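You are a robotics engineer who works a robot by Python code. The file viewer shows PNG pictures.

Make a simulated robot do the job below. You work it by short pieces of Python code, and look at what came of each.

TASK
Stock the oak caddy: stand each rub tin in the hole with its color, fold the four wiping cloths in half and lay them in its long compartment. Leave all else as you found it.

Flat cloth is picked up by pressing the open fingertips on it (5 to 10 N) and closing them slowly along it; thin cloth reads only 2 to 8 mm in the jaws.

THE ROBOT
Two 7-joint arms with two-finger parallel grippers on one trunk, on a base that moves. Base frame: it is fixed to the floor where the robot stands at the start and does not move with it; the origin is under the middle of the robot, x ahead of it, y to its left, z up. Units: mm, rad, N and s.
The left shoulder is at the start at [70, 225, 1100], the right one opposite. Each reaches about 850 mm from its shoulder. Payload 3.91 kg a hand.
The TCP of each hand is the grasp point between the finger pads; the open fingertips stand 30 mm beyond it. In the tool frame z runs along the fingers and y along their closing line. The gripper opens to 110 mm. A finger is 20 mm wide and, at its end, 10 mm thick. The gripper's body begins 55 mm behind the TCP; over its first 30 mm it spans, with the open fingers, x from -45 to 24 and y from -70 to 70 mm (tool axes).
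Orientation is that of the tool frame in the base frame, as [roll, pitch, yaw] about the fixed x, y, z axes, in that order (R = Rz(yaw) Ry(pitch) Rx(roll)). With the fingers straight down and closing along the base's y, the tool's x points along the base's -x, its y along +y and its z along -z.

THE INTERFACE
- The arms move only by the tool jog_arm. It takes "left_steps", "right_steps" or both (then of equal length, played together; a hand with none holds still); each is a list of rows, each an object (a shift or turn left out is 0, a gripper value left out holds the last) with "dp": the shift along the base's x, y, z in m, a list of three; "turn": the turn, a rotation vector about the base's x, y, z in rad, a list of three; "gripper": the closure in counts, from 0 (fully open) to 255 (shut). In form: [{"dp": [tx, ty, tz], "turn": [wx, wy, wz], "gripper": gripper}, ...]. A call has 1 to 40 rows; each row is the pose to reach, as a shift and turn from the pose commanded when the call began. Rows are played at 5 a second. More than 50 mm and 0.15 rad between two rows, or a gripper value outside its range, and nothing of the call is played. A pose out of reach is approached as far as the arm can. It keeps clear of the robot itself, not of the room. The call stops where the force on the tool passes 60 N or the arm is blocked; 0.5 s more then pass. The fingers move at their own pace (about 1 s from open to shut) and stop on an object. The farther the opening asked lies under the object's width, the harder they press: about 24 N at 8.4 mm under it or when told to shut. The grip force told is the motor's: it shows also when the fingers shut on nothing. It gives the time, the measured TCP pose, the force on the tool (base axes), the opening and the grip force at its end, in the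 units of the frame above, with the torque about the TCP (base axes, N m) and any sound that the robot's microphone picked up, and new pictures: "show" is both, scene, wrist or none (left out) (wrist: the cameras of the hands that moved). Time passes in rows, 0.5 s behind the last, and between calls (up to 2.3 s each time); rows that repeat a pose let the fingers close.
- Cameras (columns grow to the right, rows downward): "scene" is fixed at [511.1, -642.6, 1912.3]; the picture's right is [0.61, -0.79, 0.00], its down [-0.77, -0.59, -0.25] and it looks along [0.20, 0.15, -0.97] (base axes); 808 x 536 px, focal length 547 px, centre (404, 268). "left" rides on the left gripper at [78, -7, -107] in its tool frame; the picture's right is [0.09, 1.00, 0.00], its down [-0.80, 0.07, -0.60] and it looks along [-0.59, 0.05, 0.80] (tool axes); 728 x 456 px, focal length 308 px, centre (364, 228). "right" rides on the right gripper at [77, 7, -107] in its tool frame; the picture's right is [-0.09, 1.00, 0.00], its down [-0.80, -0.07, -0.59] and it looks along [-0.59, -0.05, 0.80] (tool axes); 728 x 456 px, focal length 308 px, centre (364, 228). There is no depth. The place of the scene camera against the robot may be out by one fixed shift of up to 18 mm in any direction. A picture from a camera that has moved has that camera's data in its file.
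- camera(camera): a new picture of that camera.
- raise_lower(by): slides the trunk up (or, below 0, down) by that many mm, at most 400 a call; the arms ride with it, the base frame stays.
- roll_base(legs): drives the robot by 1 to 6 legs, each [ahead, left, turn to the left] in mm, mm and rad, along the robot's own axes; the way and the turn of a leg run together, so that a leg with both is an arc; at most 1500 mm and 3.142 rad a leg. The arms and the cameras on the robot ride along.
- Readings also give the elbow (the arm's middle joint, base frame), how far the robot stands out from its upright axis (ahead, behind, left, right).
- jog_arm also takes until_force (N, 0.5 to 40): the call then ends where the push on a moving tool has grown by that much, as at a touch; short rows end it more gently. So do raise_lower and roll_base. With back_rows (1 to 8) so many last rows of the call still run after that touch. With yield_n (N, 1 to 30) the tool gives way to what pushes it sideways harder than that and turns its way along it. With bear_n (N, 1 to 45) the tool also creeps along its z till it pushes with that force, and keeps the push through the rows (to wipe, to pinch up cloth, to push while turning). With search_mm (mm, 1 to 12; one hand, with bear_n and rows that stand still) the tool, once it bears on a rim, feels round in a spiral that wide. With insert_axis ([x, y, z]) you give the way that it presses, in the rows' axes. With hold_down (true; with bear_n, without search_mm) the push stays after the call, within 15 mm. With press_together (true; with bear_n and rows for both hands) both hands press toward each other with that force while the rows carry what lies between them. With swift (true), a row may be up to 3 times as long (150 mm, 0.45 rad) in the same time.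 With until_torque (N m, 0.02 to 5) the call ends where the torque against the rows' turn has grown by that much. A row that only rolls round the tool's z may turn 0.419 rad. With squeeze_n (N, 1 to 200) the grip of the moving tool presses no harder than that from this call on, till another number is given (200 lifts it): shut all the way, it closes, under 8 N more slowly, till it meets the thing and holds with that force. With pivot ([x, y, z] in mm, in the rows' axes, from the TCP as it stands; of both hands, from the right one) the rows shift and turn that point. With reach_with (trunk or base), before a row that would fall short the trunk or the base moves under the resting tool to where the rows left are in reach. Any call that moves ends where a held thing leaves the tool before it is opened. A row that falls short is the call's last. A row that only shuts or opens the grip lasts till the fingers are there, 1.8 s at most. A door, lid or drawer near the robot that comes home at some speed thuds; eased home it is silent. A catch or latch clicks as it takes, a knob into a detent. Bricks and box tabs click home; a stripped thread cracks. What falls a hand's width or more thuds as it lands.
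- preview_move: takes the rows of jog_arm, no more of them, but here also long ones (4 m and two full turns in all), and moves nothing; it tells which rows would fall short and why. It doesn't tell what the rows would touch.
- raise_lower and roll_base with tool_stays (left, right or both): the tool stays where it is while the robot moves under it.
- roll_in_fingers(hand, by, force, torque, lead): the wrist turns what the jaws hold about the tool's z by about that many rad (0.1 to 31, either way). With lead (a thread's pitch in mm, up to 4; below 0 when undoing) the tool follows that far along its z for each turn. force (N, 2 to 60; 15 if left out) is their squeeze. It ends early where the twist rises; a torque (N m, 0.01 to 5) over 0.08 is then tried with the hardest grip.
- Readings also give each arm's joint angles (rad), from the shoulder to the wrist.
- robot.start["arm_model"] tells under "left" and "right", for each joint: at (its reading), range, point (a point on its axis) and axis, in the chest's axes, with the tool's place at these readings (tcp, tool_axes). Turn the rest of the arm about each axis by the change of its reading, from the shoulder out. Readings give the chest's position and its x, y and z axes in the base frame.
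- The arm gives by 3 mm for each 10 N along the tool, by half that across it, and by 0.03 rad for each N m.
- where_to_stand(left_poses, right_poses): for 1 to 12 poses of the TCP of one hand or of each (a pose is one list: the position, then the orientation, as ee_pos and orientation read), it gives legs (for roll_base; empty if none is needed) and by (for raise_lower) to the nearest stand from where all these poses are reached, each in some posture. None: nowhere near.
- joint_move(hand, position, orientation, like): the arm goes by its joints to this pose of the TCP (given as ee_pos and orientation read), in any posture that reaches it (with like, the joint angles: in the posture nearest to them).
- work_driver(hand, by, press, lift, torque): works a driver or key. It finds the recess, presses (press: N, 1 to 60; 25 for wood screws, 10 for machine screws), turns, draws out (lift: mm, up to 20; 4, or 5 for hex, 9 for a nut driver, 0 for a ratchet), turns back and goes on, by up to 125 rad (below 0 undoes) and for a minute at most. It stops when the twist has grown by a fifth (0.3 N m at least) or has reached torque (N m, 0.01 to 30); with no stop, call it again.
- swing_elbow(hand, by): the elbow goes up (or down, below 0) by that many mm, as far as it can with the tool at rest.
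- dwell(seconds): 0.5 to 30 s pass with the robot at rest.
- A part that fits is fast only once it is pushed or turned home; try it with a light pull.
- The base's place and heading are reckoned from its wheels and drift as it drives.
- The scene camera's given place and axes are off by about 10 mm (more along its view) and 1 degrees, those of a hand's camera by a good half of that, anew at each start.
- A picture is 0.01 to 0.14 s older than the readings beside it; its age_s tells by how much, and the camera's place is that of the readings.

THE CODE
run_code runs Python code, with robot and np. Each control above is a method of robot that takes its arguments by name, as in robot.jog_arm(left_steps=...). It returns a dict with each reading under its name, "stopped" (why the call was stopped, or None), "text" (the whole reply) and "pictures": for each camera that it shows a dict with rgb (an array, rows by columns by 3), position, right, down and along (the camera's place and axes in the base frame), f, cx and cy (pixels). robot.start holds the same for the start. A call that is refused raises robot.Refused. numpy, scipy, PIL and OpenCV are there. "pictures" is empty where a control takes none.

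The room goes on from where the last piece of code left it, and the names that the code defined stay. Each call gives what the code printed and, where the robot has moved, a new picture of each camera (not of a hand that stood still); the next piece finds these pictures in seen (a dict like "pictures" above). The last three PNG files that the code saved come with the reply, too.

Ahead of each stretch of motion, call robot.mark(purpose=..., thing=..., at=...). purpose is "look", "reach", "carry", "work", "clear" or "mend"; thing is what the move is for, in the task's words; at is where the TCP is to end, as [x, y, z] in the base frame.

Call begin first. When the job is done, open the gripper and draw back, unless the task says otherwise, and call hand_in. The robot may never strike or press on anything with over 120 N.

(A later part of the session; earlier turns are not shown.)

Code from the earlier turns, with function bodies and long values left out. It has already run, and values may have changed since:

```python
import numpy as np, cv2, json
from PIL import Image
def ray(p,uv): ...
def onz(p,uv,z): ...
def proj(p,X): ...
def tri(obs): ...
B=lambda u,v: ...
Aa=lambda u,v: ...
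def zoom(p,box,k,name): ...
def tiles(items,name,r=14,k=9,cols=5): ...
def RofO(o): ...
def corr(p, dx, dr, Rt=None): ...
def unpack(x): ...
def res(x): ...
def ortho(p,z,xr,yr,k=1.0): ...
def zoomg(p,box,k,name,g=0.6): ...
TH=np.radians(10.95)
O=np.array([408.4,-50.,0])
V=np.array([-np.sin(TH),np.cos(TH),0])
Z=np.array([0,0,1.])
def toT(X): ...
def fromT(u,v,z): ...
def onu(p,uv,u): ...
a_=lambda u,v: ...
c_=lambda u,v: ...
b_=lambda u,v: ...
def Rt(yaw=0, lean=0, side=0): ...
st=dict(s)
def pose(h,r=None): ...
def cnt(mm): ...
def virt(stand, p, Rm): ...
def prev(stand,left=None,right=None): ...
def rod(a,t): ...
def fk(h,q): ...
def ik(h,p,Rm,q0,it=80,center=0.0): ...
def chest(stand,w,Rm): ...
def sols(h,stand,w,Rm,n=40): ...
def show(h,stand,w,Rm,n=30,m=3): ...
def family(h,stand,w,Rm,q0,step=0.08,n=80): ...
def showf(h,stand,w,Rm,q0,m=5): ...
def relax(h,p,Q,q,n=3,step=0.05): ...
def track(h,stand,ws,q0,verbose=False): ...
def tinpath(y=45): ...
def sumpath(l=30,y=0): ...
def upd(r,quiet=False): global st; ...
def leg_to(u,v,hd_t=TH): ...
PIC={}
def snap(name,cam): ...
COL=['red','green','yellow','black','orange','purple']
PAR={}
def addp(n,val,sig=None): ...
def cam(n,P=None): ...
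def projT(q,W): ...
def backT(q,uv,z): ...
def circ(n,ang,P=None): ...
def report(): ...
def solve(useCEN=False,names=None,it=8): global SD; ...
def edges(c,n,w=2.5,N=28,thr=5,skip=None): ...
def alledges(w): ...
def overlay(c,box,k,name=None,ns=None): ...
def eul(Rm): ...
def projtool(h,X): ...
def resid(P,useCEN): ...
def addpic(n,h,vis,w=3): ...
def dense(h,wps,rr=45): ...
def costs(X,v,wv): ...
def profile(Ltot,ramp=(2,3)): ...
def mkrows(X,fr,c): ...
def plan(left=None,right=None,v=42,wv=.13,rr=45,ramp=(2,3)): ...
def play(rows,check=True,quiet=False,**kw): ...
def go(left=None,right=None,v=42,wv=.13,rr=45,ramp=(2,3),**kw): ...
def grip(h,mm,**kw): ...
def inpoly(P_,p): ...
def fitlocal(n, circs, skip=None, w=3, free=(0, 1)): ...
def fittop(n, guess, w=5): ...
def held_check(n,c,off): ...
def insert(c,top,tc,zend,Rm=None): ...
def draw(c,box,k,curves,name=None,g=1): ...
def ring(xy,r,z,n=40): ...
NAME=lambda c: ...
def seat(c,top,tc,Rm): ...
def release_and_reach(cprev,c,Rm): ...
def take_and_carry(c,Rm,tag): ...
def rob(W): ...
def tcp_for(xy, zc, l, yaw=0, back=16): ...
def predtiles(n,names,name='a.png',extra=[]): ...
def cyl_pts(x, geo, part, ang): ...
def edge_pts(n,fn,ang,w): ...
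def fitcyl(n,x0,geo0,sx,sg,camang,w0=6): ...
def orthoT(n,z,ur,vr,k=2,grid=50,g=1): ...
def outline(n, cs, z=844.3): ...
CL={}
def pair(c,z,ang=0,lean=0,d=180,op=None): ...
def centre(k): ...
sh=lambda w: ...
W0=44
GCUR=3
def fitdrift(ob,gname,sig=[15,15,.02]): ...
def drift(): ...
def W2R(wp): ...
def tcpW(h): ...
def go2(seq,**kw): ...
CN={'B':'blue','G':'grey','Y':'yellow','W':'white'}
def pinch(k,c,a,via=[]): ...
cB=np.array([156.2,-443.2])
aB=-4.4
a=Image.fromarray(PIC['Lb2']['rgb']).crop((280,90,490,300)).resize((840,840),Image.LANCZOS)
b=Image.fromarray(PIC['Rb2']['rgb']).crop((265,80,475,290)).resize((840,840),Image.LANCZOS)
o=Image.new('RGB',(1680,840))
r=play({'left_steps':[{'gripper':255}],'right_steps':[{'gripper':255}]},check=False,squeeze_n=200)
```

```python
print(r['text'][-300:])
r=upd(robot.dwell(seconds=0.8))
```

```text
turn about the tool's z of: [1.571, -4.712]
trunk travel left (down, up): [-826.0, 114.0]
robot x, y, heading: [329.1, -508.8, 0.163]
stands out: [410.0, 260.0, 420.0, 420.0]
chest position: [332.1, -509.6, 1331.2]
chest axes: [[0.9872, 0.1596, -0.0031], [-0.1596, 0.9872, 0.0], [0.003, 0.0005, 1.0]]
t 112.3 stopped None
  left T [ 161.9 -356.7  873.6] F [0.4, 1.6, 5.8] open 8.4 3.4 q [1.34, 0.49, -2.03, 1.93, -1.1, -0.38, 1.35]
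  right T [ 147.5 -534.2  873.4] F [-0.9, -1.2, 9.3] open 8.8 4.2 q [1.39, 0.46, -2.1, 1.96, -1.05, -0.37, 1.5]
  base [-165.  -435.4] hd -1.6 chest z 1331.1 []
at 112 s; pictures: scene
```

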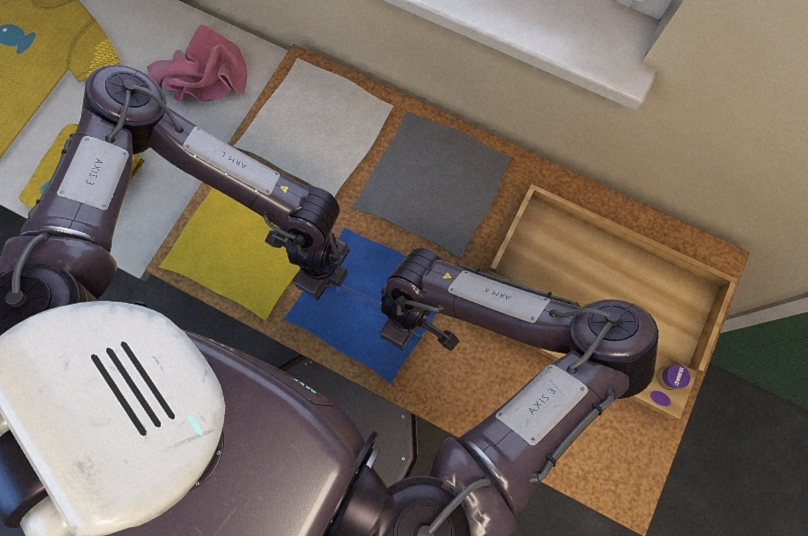

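```python
robot.mark(purpose='work',thing='blue wiping cloth',at=fromT(*pair(cB,1045,aB)[1][0]).tolist())
r=go2([pair(cB,905,aB)],v=10,ramp=(2,0))
```

```text
t 113.8 stopped None
  left T [ 161.1 -355.6  902. ] F [0.0, -1.5, 2.3] open 4.4 21.7 q [1.39, 0.52, -1.99, 2.01, -1.16, -0.35, 1.4]
  right T [ 145.8 -535.7  902.1] F [-1.2, 2.0, -0.4] open 4.4 21.4 q [1.44, 0.49, -2.05, 2.04, -1.12, -0.34, 1.55]
  base [-165.1 -435.4] hd -1.6 chest z 1331.0 []
at 114 s; pictures: scene, right, left
```

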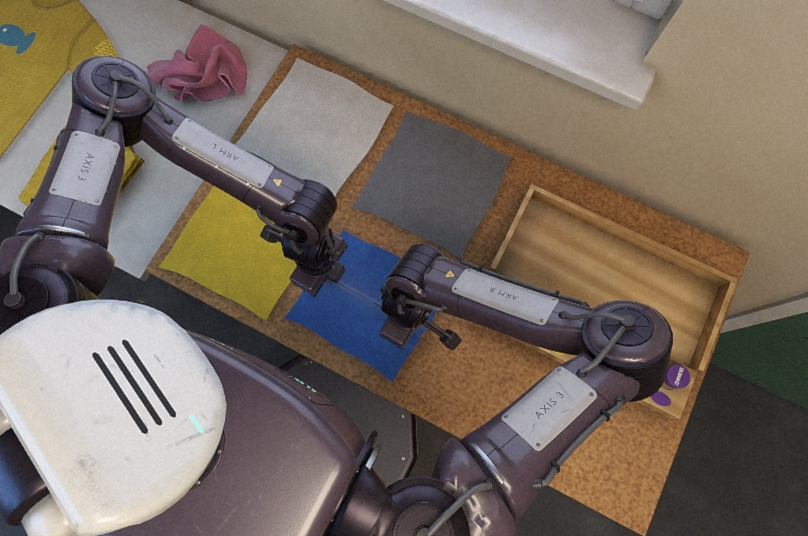

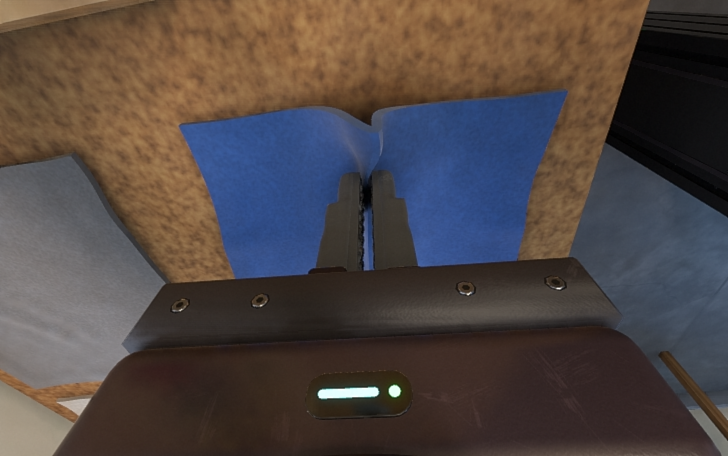

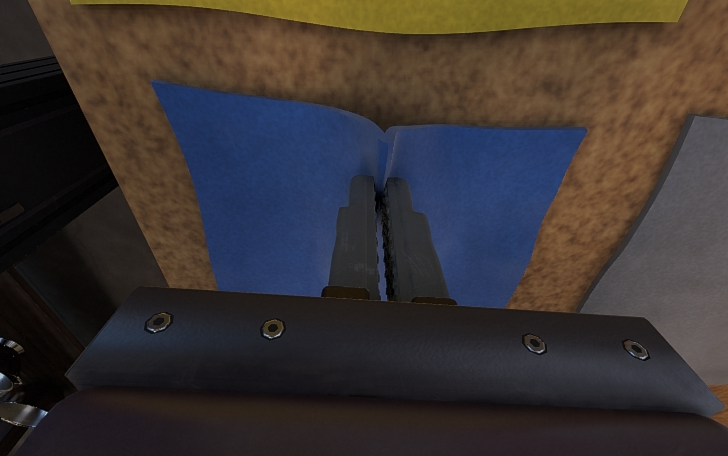

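```python
AC=-1.1
r=go2([pair(cB,1040,aB),pair((400,-436),1062,AC)],v=26,rr=45)
snap('Rb3','right');snap('Lb3','left')
def duo(l,r_,name='a.png',g=.6,box=(230,20,510,300),k=3):
    a=Image.fromarray(PIC[l]['rgb']).crop(box);b=Image.fromarray(PIC[r_]['rgb']).crop(box);w,h=a.width*k,a.height*k
    o=Image.new('RGB',(2*w,h));o.paste(a.resize((w,h),Image.LANCZOS),(0,0));o.paste(b.resize((w,h),Image.LANCZOS),(w,0));o.point(lambda x:255*(x/255)**g).save(name)
duo('Lb3','Rb3')
```

```text
t 118.1 stopped None
  left T [ 400.6 -349.2 1061.6] F [-0.6, -0.5, 1.5] open 4.4 22.2 q [1.87, 0.29, -2.09, 1.34, -1.22, 0.37, 1.05]
  right T [ 396.7 -529.  1062. ] F [-2.6, 1.4, -0.5] open 4.4 21.3 q [1.84, 0.22, -2.04, 1.27, -1.26, 0.36, 1.05]
  base [-165.  -435.4] hd -1.6 chest z 1331.4 []
at 118 s; pictures: scene, right, left, a.png
```

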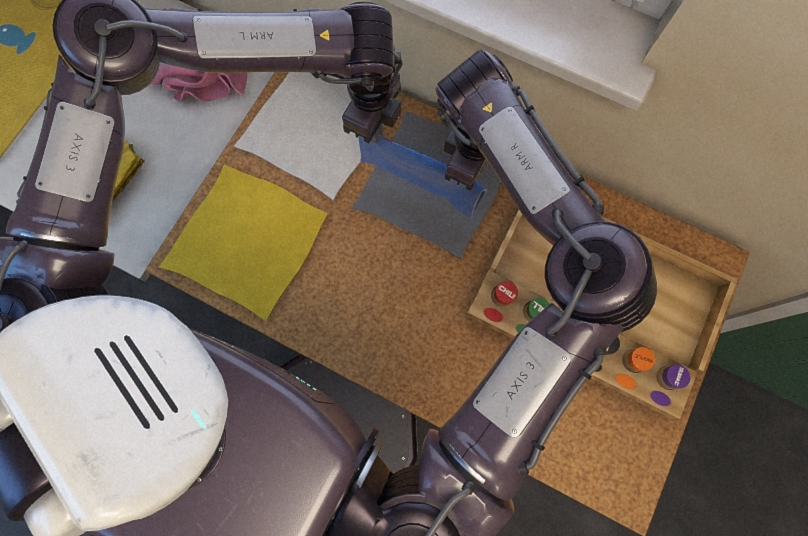

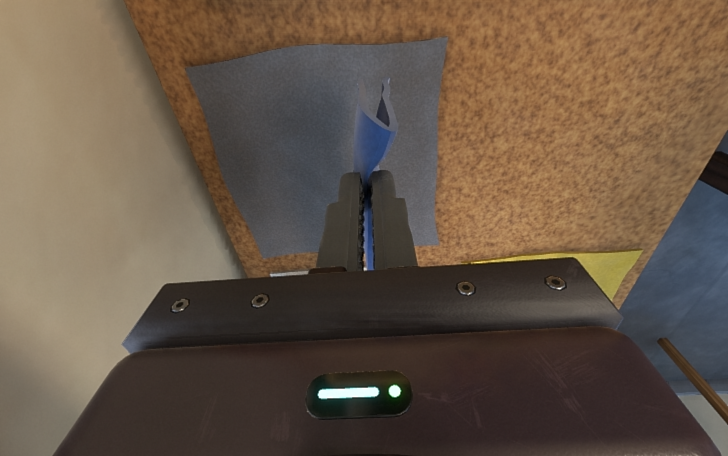

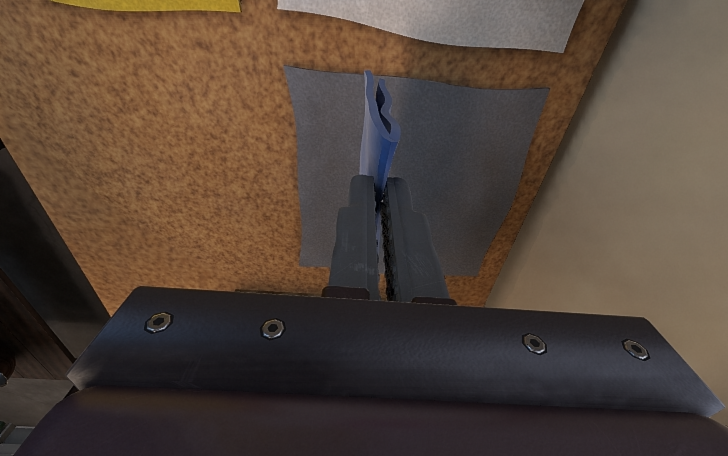

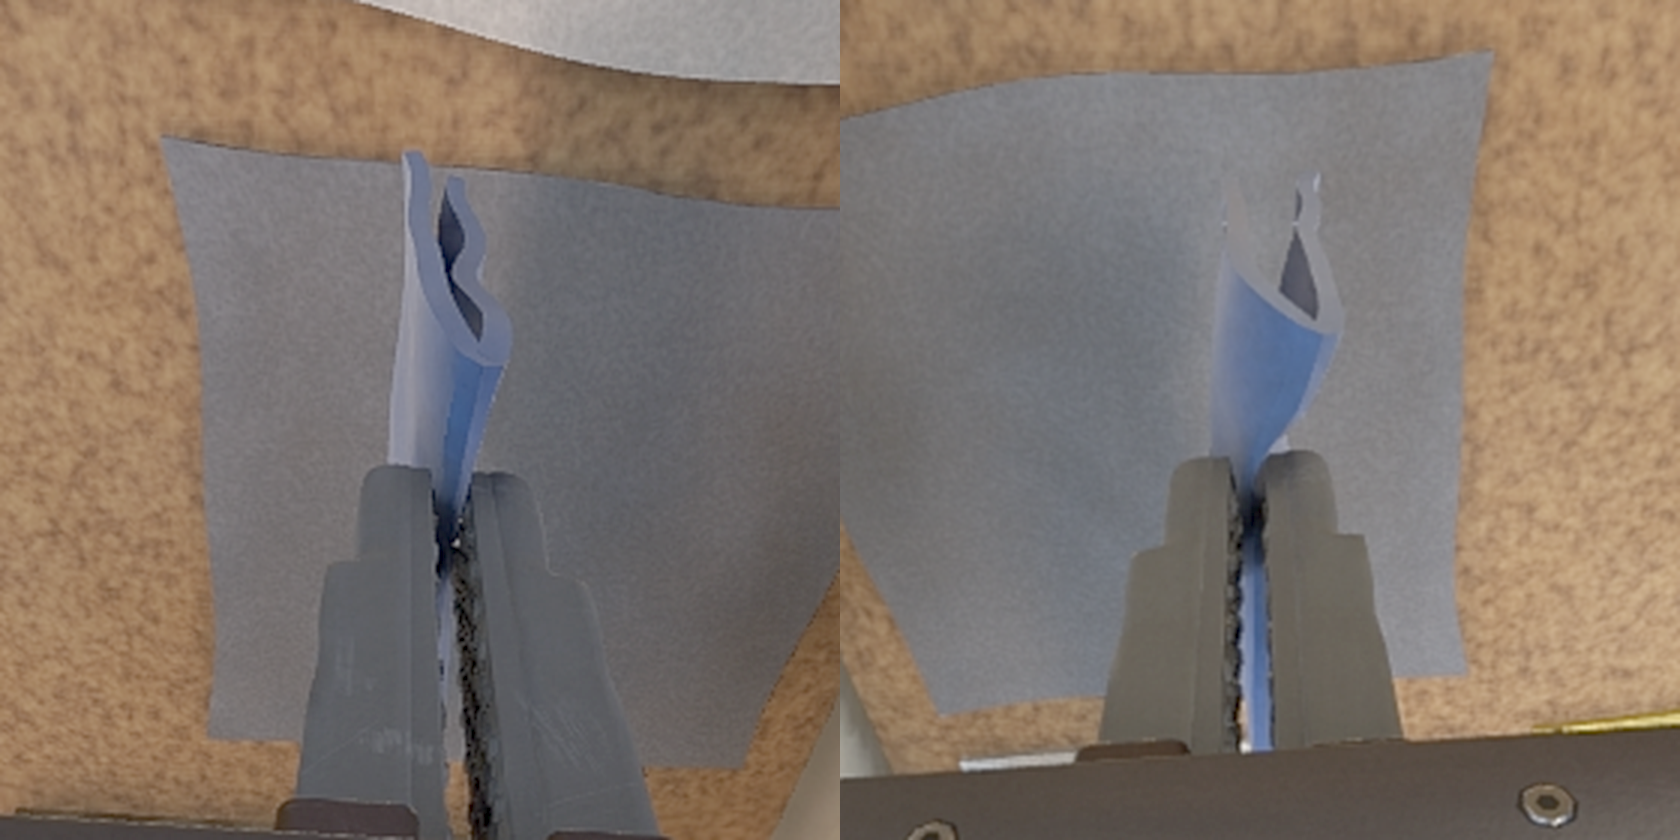

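```python
VC=-845
def drive(u,v,**kw):
    global GCUR
    Q,b,d=drift();G=PAR['g%d'%GCUR].copy();t=toT(fromT(u,v,0)-d)
    r=upd(robot.roll_base(legs=[leg_to(t[0],t[1],TH+np.radians(AC)-G[2])],**kw))
    GCUR+=1;PAR['g%d'%GCUR]=G;return r
robot.mark(purpose='carry',thing='blue wiping cloth',at=fromT(350,VC-90,896).tolist())
r=drive(-168,VC)
snap('Rb4','right');snap('Lb4','left');snap('S5','scene');print(tcpW('left'),tcpW('right'))
items=predtiles('Rb4',['cadfr','cadwr','cadnr','Tfr'])+predtiles('Lb4',['cadfl','cadnl','Gfr','Gnr'])
tiles(items,'a.png',r=20,k=8,cols=4)
```

```text
t 121.4 stopped None
  left T [ 392.8 -764.9 1061.7] F [-0.4, -0.7, 0.9] open 4.4 21.7 q [1.87, 0.29, -2.09, 1.34, -1.22, 0.37, 1.05]
  right T [ 387.9 -944.9 1061.5] F [-0.4, 1.9, -0.6] open 4.4 21.2 q [1.84, 0.22, -2.04, 1.27, -1.26, 0.36, 1.05]
  base [-179.5 -848.7] hd -1.9 chest z 1331.3 []
[ 394.4 -761.6 1061.7] [ 390.2 -941.5 1061.5]
at 121 s; pictures: scene, right, left, a.png
```

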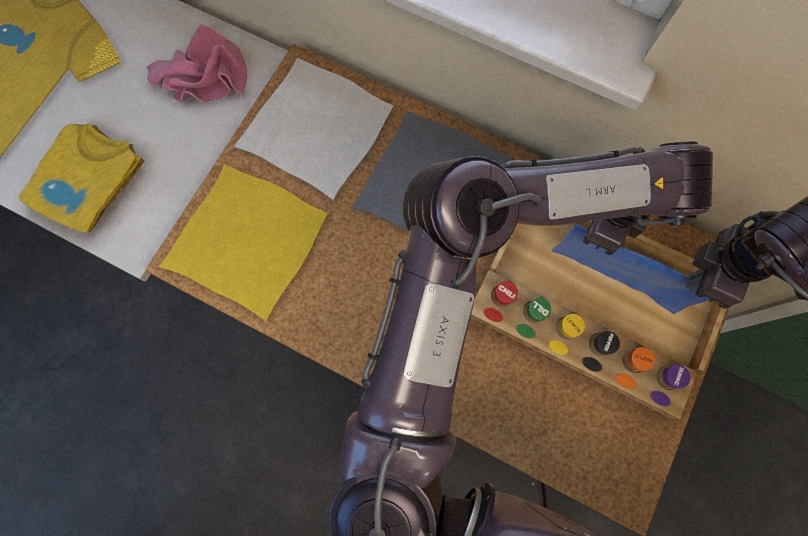

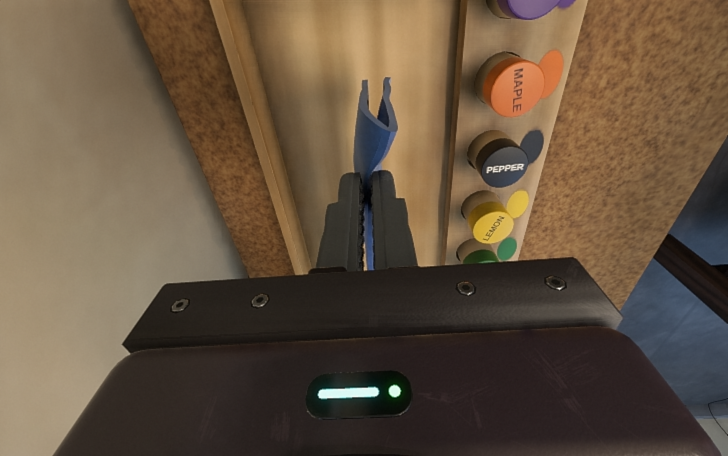

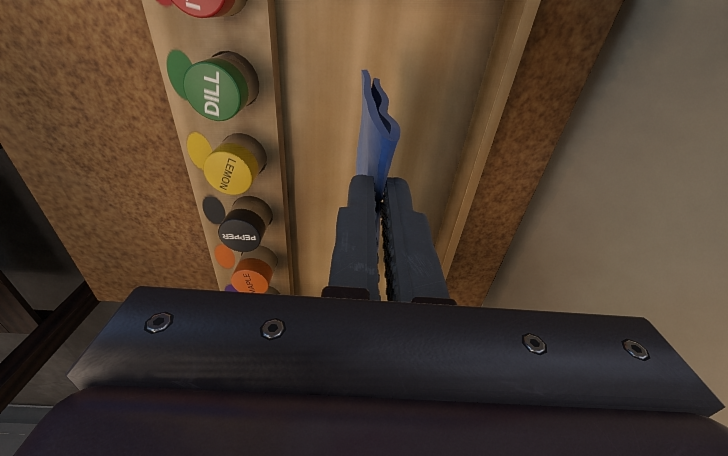

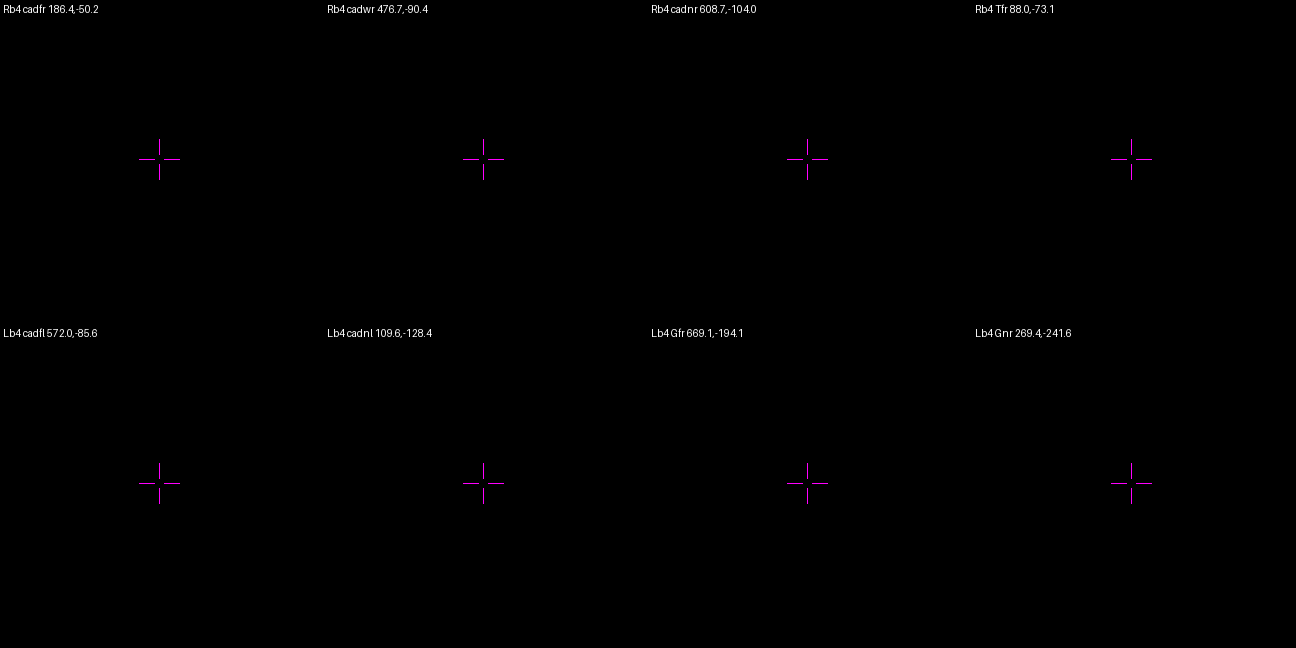

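```python
lid=lambda c:np.r_[PAR['h'+c],913.3]
fitdrift([('Rb4',lid('orange'),(517,88.5)),('Rb4',lid('black'),(505,166.5)),('Rb4',lid('yellow'),(491,224.5)),('Lb4',lid('green'),(211.5,90.5)),('Lb4',lid('yellow'),(228,172)),('Lb4',lid('black'),(242,230))],'g%d'%GCUR)
print(tcpW('left'),tcpW('right'))
def cline(uc,z,n=30):  # a line along the caddy at offset uc (as measured at its middle)
    v=np.linspace(-645,-1052,n);return np.c_[uc+(v+848)*np.tan(np.radians(1.1)),v,v*0+z]
cv=[(ring(PAR['h'+c],21,913.3),'cyan') for c in COL]+[(cline(310.5,873.1),'yellow'),(cline(310.5,854),'red'),(cline(493.8,894.4),'yellow'),(cline(493.8,854),'red')]
a=draw('Lb4',(150,0,570,300),2.2,cv,g=.7);b=draw('Rb4',(180,0,600,300),2.2,cv,g=.7);o=Image.new('RGB',(a.width*2,a.height));o.paste(a,(0,0));o.paste(b,(a.width,0));o.save('a.png')
def tip(u,z,lean,vc,op=None):
    l=np.radians(lean);return pair((u-30*np.sin(l),vc),z+30*np.cos(l),AC,lean,op=op)
def laypath(ut,zf,vc,hend=11,L=107,drag=10):
    u0=ut+L-5+drag
    return [tip(u0-4,zf+L+22,5,vc),tip(u0,zf+L+4,8,vc),tip(u0-14,zf+L-6,9,vc),tip(u0-40,zf+L-23,10,vc),tip(u0-70,zf+L-50,10,vc),tip(u0-95,zf+L-77,10,vc),tip(ut,zf+hend,10,vc)]
seq=laypath(350,854,-848)
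rows=plan([W2R(w[0]) for w in seq],[W2R(w[1]) for w in seq],v=14,rr=15);print(len(rows['left_steps']),robot.preview_move(**rows)['text'])
```

```text
drift [5.1643, 6.3669, 0.0025] res [0.3, 1.2, -1.9, 1.6, 1.4, 2.6, 0.3, 0.3, 0.1, 1.3, -1.8, 4.7]
[ 398.9 -758.2 1061.7] [ 394.4 -938.2 1061.5]
20 every row is in reach
at 123 s; pictures: scene, a.png
```

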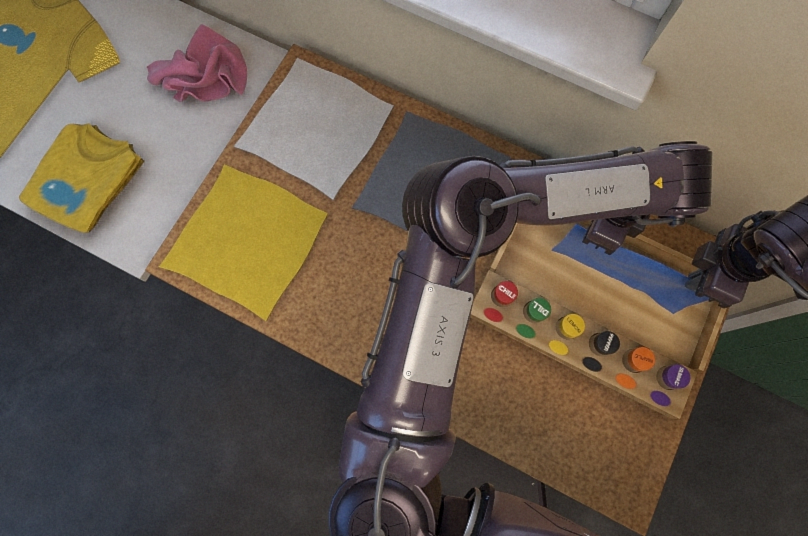

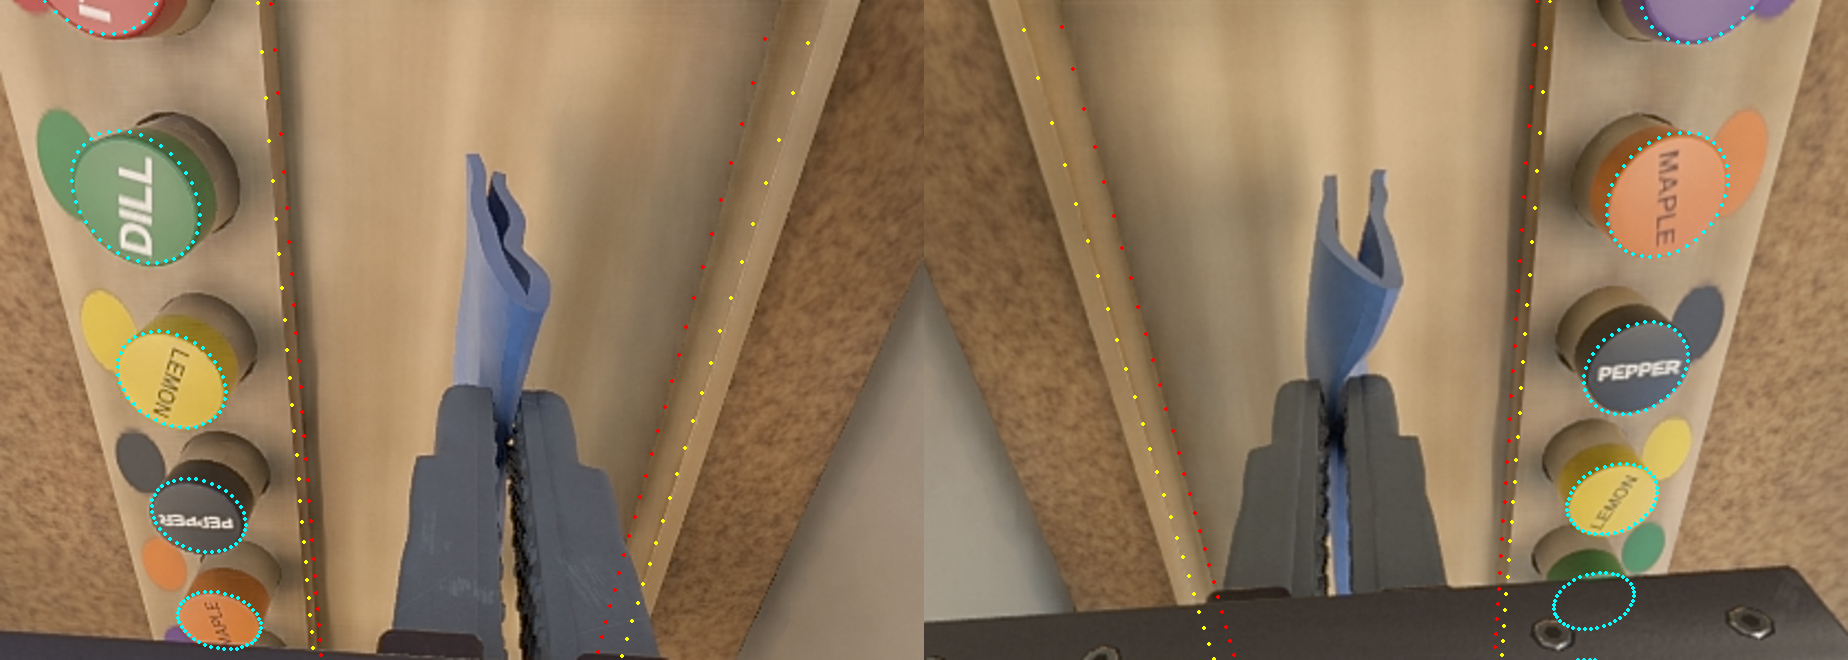

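```python
zoom(PIC['S5'],(535,205,735,335),7,'a.png')
for uv in[(552,248),(615,277),(677,312)]: print([toT(onu(cam('S5'),uv,u_)) for u_ in(390,396)])
for n,uv,v_ in(('Lb4',(366,70),-723),('Lb4',(377,78),-723),('Rb4',(364,80),-973),('Rb4',(387,77),-973)):
    o_,d_=ray(cam(n),uv);X_=o_+d_*(v_-(o_-O)@V)/(d_@V);print(n,toT(X_))
X_,e=tri([(cam('S5'),(552,248)),(cam('Lb4'),(366,70))]);print(toT(X_),e)
X_,e=tri([(cam('S5'),(677,312)),(cam('Rb4'),(387,77))]);print(toT(X_),e)
```

```text
[array([ 390. , -720.9,  920.7]), array([ 396. , -722.7,  905.6])]
[array([ 390. , -848. ,  919.3]), array([ 396. , -851.7,  904.1])]
[array([ 390. , -985.2,  887.9]), array([ 396. , -991. ,  872.3])]
Lb4 [ 390.6 -723.   914.5]
Lb4 [ 397.6 -723.   942.3]
Rb4 [ 391.4 -973.   932.3]
Rb4 [ 374.7 -973.   932.4]
[ 390.4 -721.6  919.8] [0.5903315251178329, 0.5903315251178203]
[ 374.9 -971.4  925.8] [0.6363919459159808, 0.6363919459160828]
at 123 s; pictures: a.png
```

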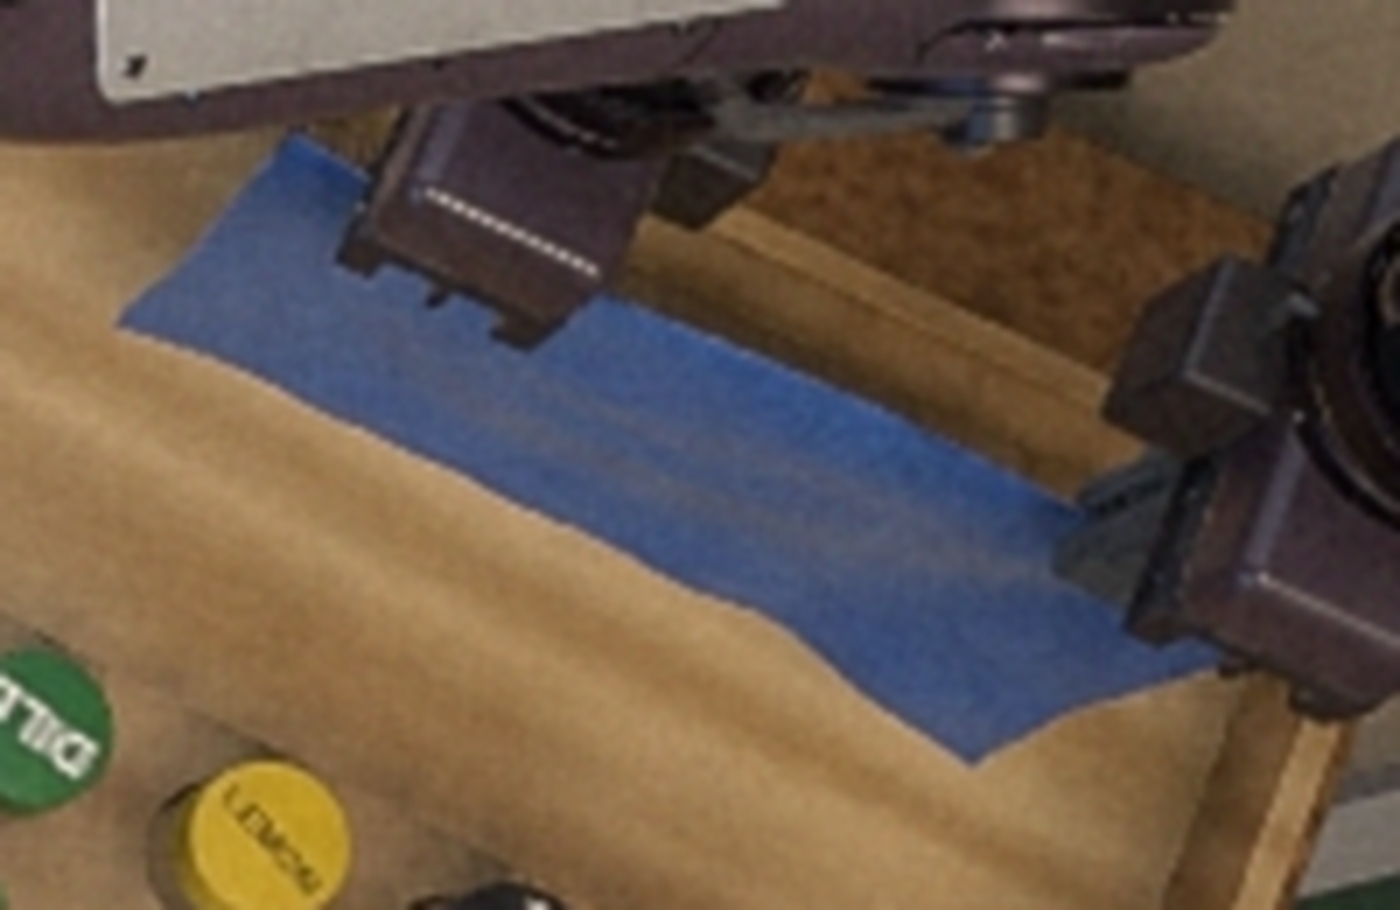

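```python
seq=laypath(350,854,-848,hend=13,L=109,drag=18)
r=go2(seq,v=14,rr=15)
snap('Rb5','right');snap('Lb5','left');snap('S6','scene');print(tcpW('left'),tcpW('right'))
duo('Lb5','Rb5',box=(130,20,610,290),k=2)
```

```text
t 127.1 stopped None
  left T [ 340.1 -764.1  896.3] F [0.4, -1.2, 1.5] open 4.4 21.3 q [1.55, 0.37, -2.13, 1.52, -0.93, -0.16, 1.17]
  right T [ 335.6 -943.5  896.6] F [-0.4, 1.2, -0.5] open 4.4 20.1 q [1.55, 0.29, -2.14, 1.48, -0.92, -0.14, 1.19]
  base [-179.4 -848.7] hd -1.9 chest z 1332.0 []
[ 346.2 -757.5  896.3] [ 342.1 -937.   896.6]
at 127 s; pictures: scene, right, left, a.png
```

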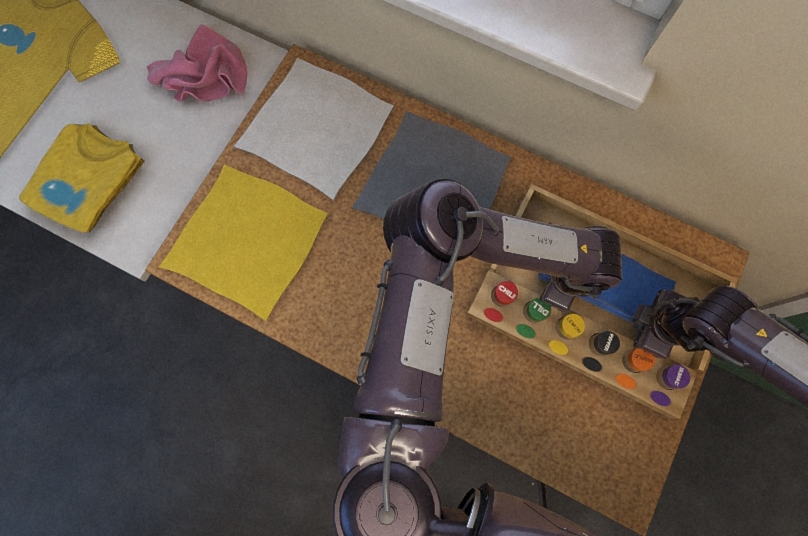

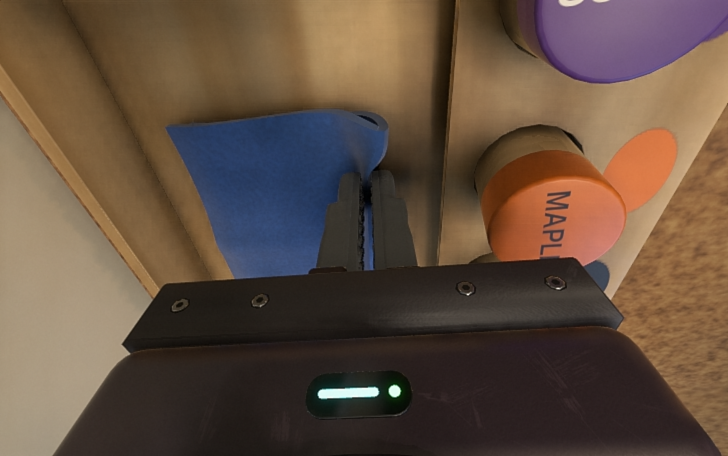

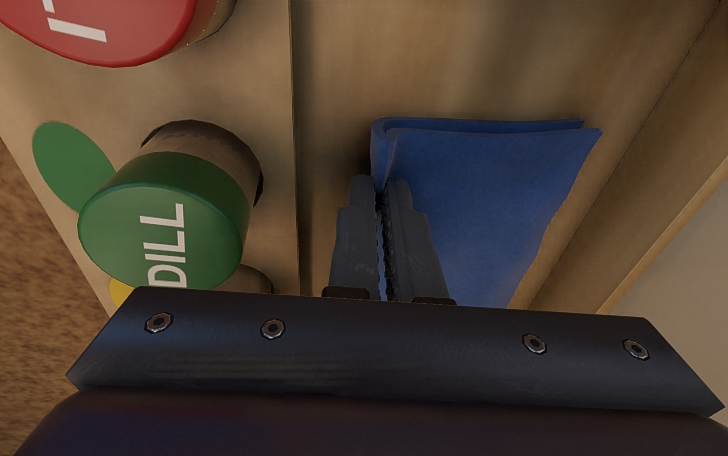

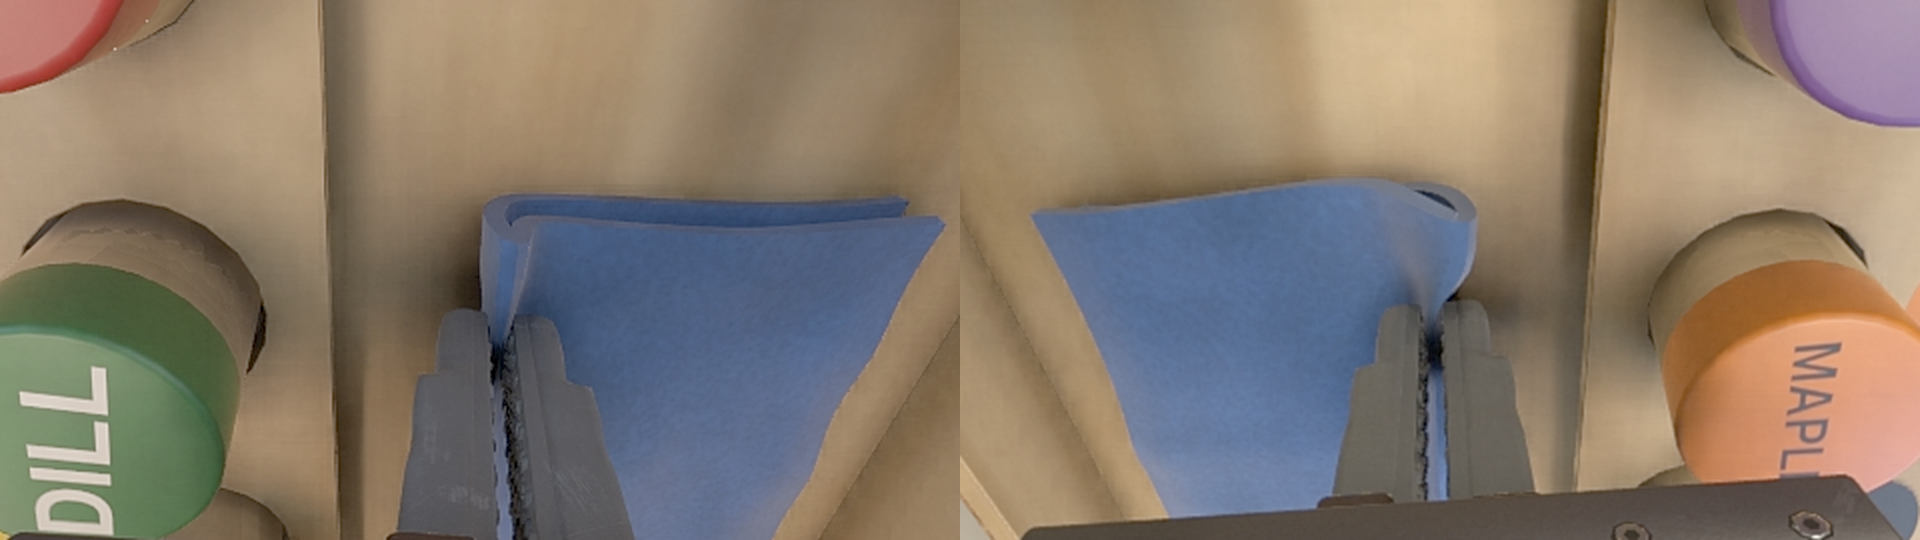

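```python
def letgo(k,ut,zt,vc,unext):
    robot.mark(purpose='clear',thing=CN[k]+' wiping cloth',at=fromT(unext,vc-90,965).tolist())
    play({'left_steps':[{'gripper':cnt(24)}],'right_steps':[{'gripper':cnt(24)}]},check=False,quiet=True)
    return go2([tip(ut-7,zt+14,10,vc,24),tip(ut-2,zt+58,6,vc,30),pair((unext,vc),972,AC,0,op=W0)],v=20,rr=20)
r=letgo('B',350,867,-848,430)
snap('Rb6','right');snap('Lb6','left');snap('S7','scene')
duo('Lb6','Rb6',box=(130,20,610,290),k=2)
```

```text
t 130.6 stopped None
  left T [ 426.2 -764.9  971.8] F [-1.7, -0.6, -0.4] open 43.2 0.1 q [1.63, 0.19, -2.08, 1.04, -1.15, 0.29, 0.91]
  right T [ 422.5 -943.7  972.2] F [-2.2, -0.4, -1.1] open 43.2 0.0 q [1.64, 0.08, -2.13, 0.96, -1.13, 0.36, 0.93]
  base [-179.4 -848.7] hd -1.9 chest z 1331.4 []
at 131 s; pictures: scene, right, left, a.png
```

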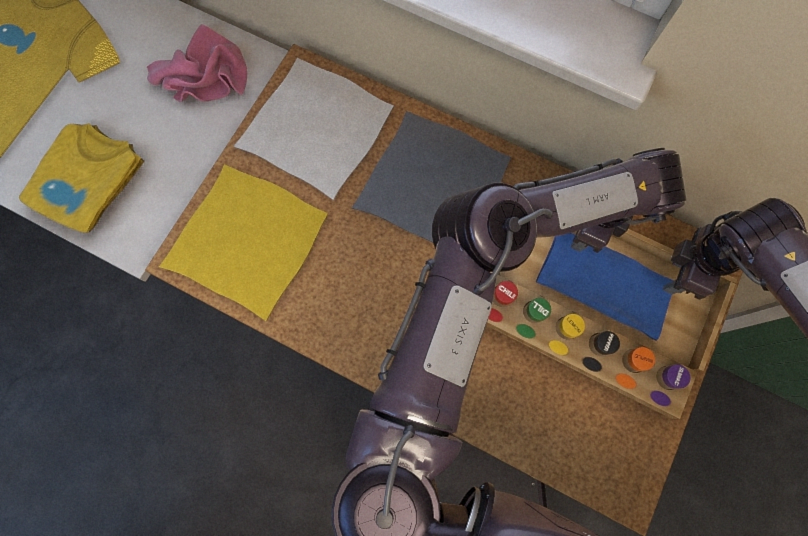

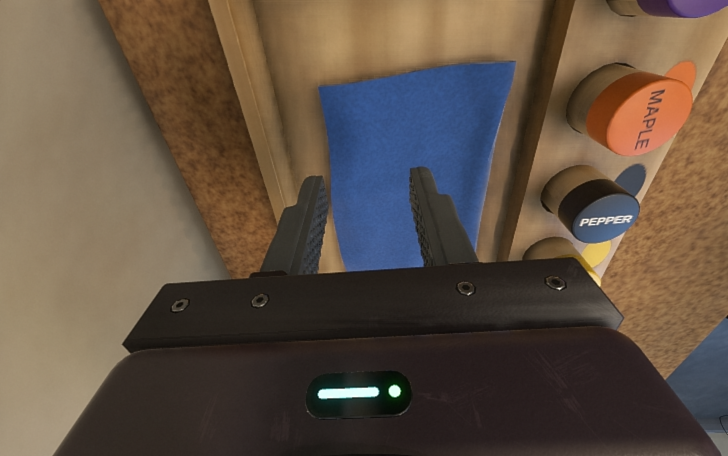

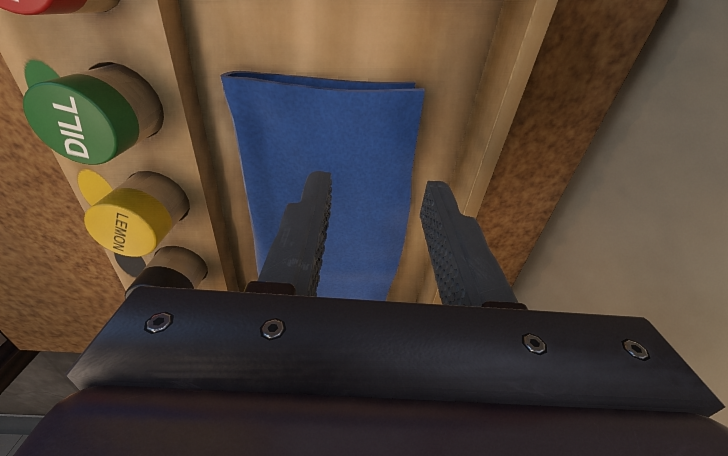

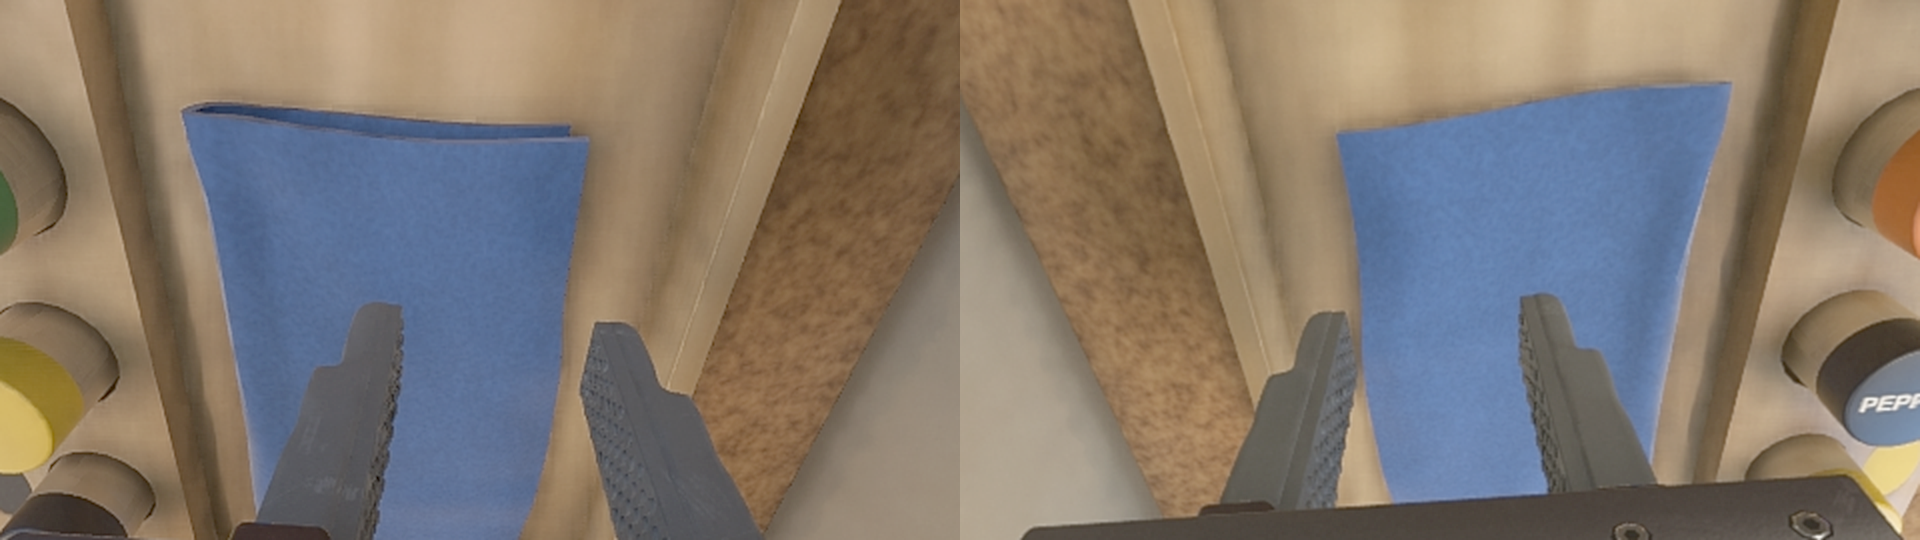

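```python
for o_ in([('Lb5',(601,128.5)),('Lb6',(424.5,89.5))],[('Lb5',(583,119.5)),('Lb6',(415,83))],[('Rb5',(166,127)),('Rb6',(319,86.5))],[('Lb6',(222,75)),('S7',(537,277))],[('Rb6',(515,61.5)),('S7',(659,340))]):
    X_,e=tri([(cam(n),uv) for n,uv in o_]);print(toT(X_),np.round(e,1))
cG,aG=centre('G');print(cG,aG)
robot.mark(purpose='reach',thing='grey wiping cloth',at=fromT(*pair(cG,874,aG)[1][0]).tolist())
r=drive(-160,cG[1])
snap('Ry1','right');snap('Ly1','left');print(tcpW('left'),tcpW('right'))
items=predtiles('Ry1',['Gfr','Gnr'])+predtiles('Ly1',['Gnl','Wnr'])
tiles(items,'a.png',r=20,k=8,cols=4)
```

```text
[ 461.1 -726.2  863.2] [0.3 0.3]
[ 455.7 -724.2  856. ] [0.3 0.3]
[ 457.2 -974.3  861.3] [0.2 0.2]
[ 340.6 -723.3  875.1] [0.8 0.8]
[ 330.8 -977.8  870.3] [1. 1.]
[ 448.6 -448.5] -0.3601560860587497
t 133.4 stopped None
  left T [ 443.3 -372.9  972.2] F [0.6, 0.9, 0.7] open 43.2 0.0 q [1.63, 0.18, -2.09, 1.02, -1.16, 0.3, 0.91]
  right T [ 438.9 -551.5  971.8] F [-1.0, 0.6, 0.3] open 43.2 0.0 q [1.64, 0.08, -2.13, 0.96, -1.13, 0.36, 0.93]
  base [-156.2 -452.3] hd -2.1 chest z 1331.4 []
[ 449.4 -366.1  972.2] [ 445.5 -544.7  971.8]
at 133 s; pictures: scene, right, left, a.png
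```

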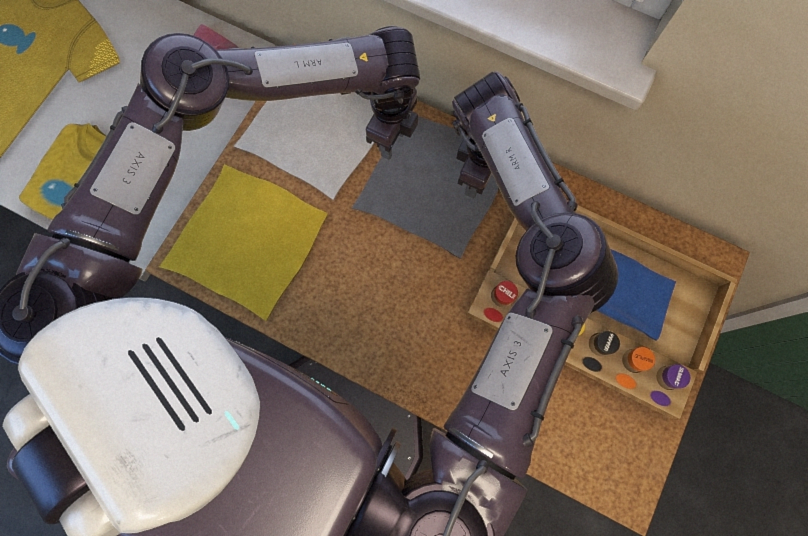

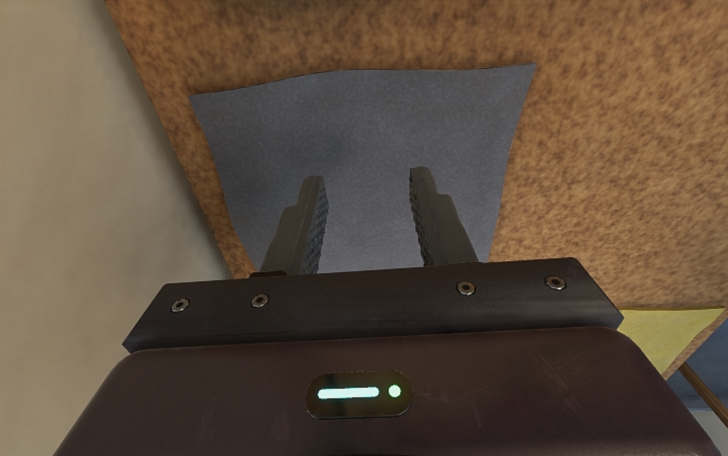

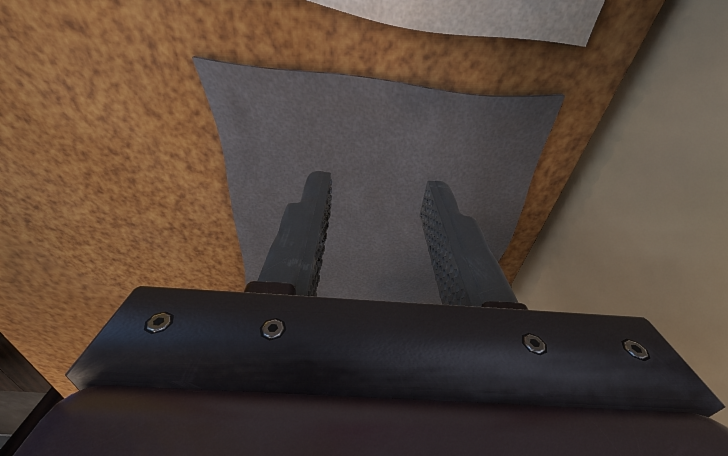

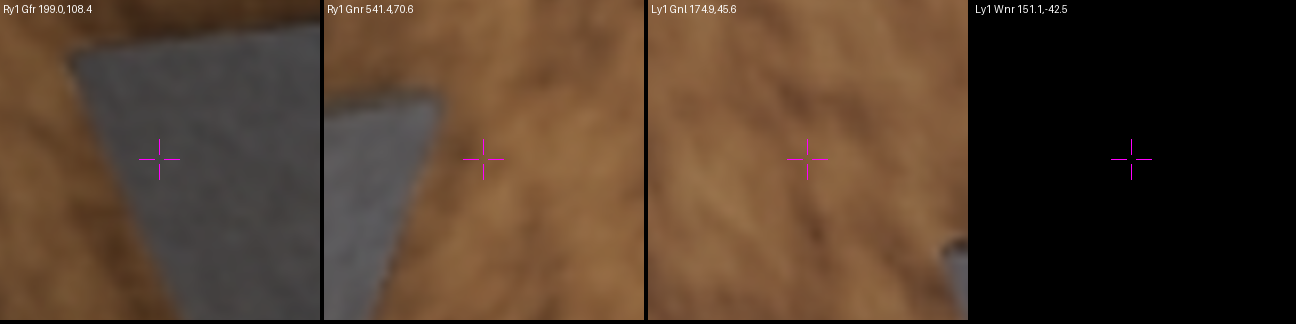

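```python
z_=844.4
ob=[('Ry1',PAR['Gfr'],(187.7,96)),('Ry1',PAR['Gnr'],(536.3,63)),('Ly1',PAR['Gnl'],(191.5,57.5)),('Ly1',np.r_[CL['G']['cs'][3],z_],(564,95.5))]
fitdrift(ob,'g%d'%GCUR);print(tcpW('left'),tcpW('right'))
def both_ortho(l,r_,c,name='a.png',z=844.3,k=3):
    a=orthoT(l,z,(c[0]-150,c[0]+150),(c[1],c[1]+150),k,g=.75);b=orthoT(r_,z,(c[0]-150,c[0]+150),(c[1]-150,c[1]),k,g=.75)
    o=Image.new('RGB',(a.width+b.width,a.height));o.paste(a,(0,0));o.paste(b,(a.width,0));o.save(name)
def mids(l,r_,k):
    cs=CL[k]['cs'];out=[]
    for n,sl in((l,slice(0,4)),(r_,slice(9,13))):
        ne,fe=outline(n,cs);out.append(((ne+fe)/2)[sl])
    print(np.concatenate(out).T)
both_ortho('Ly1','Ry1',cG);mids('Ly1','Ry1','G')
```

```text
drift [-1.2357, 3.7775, 0.0174] res [-0.4, 0.1, -0.3, -0.5, -0.5, -0.7, -0.0, 0.5]
[ 441.4 -358.6  972.2] [ 440.1 -537.2  971.8]
[[ 445.6  447.1  448.6  449.7  448.6  446.6  445.4  444.4]
 [-334.5 -353.5 -372.5 -391.5 -505.6 -524.6 -543.6 -562.6]]
at 133 s; pictures: a.png
```

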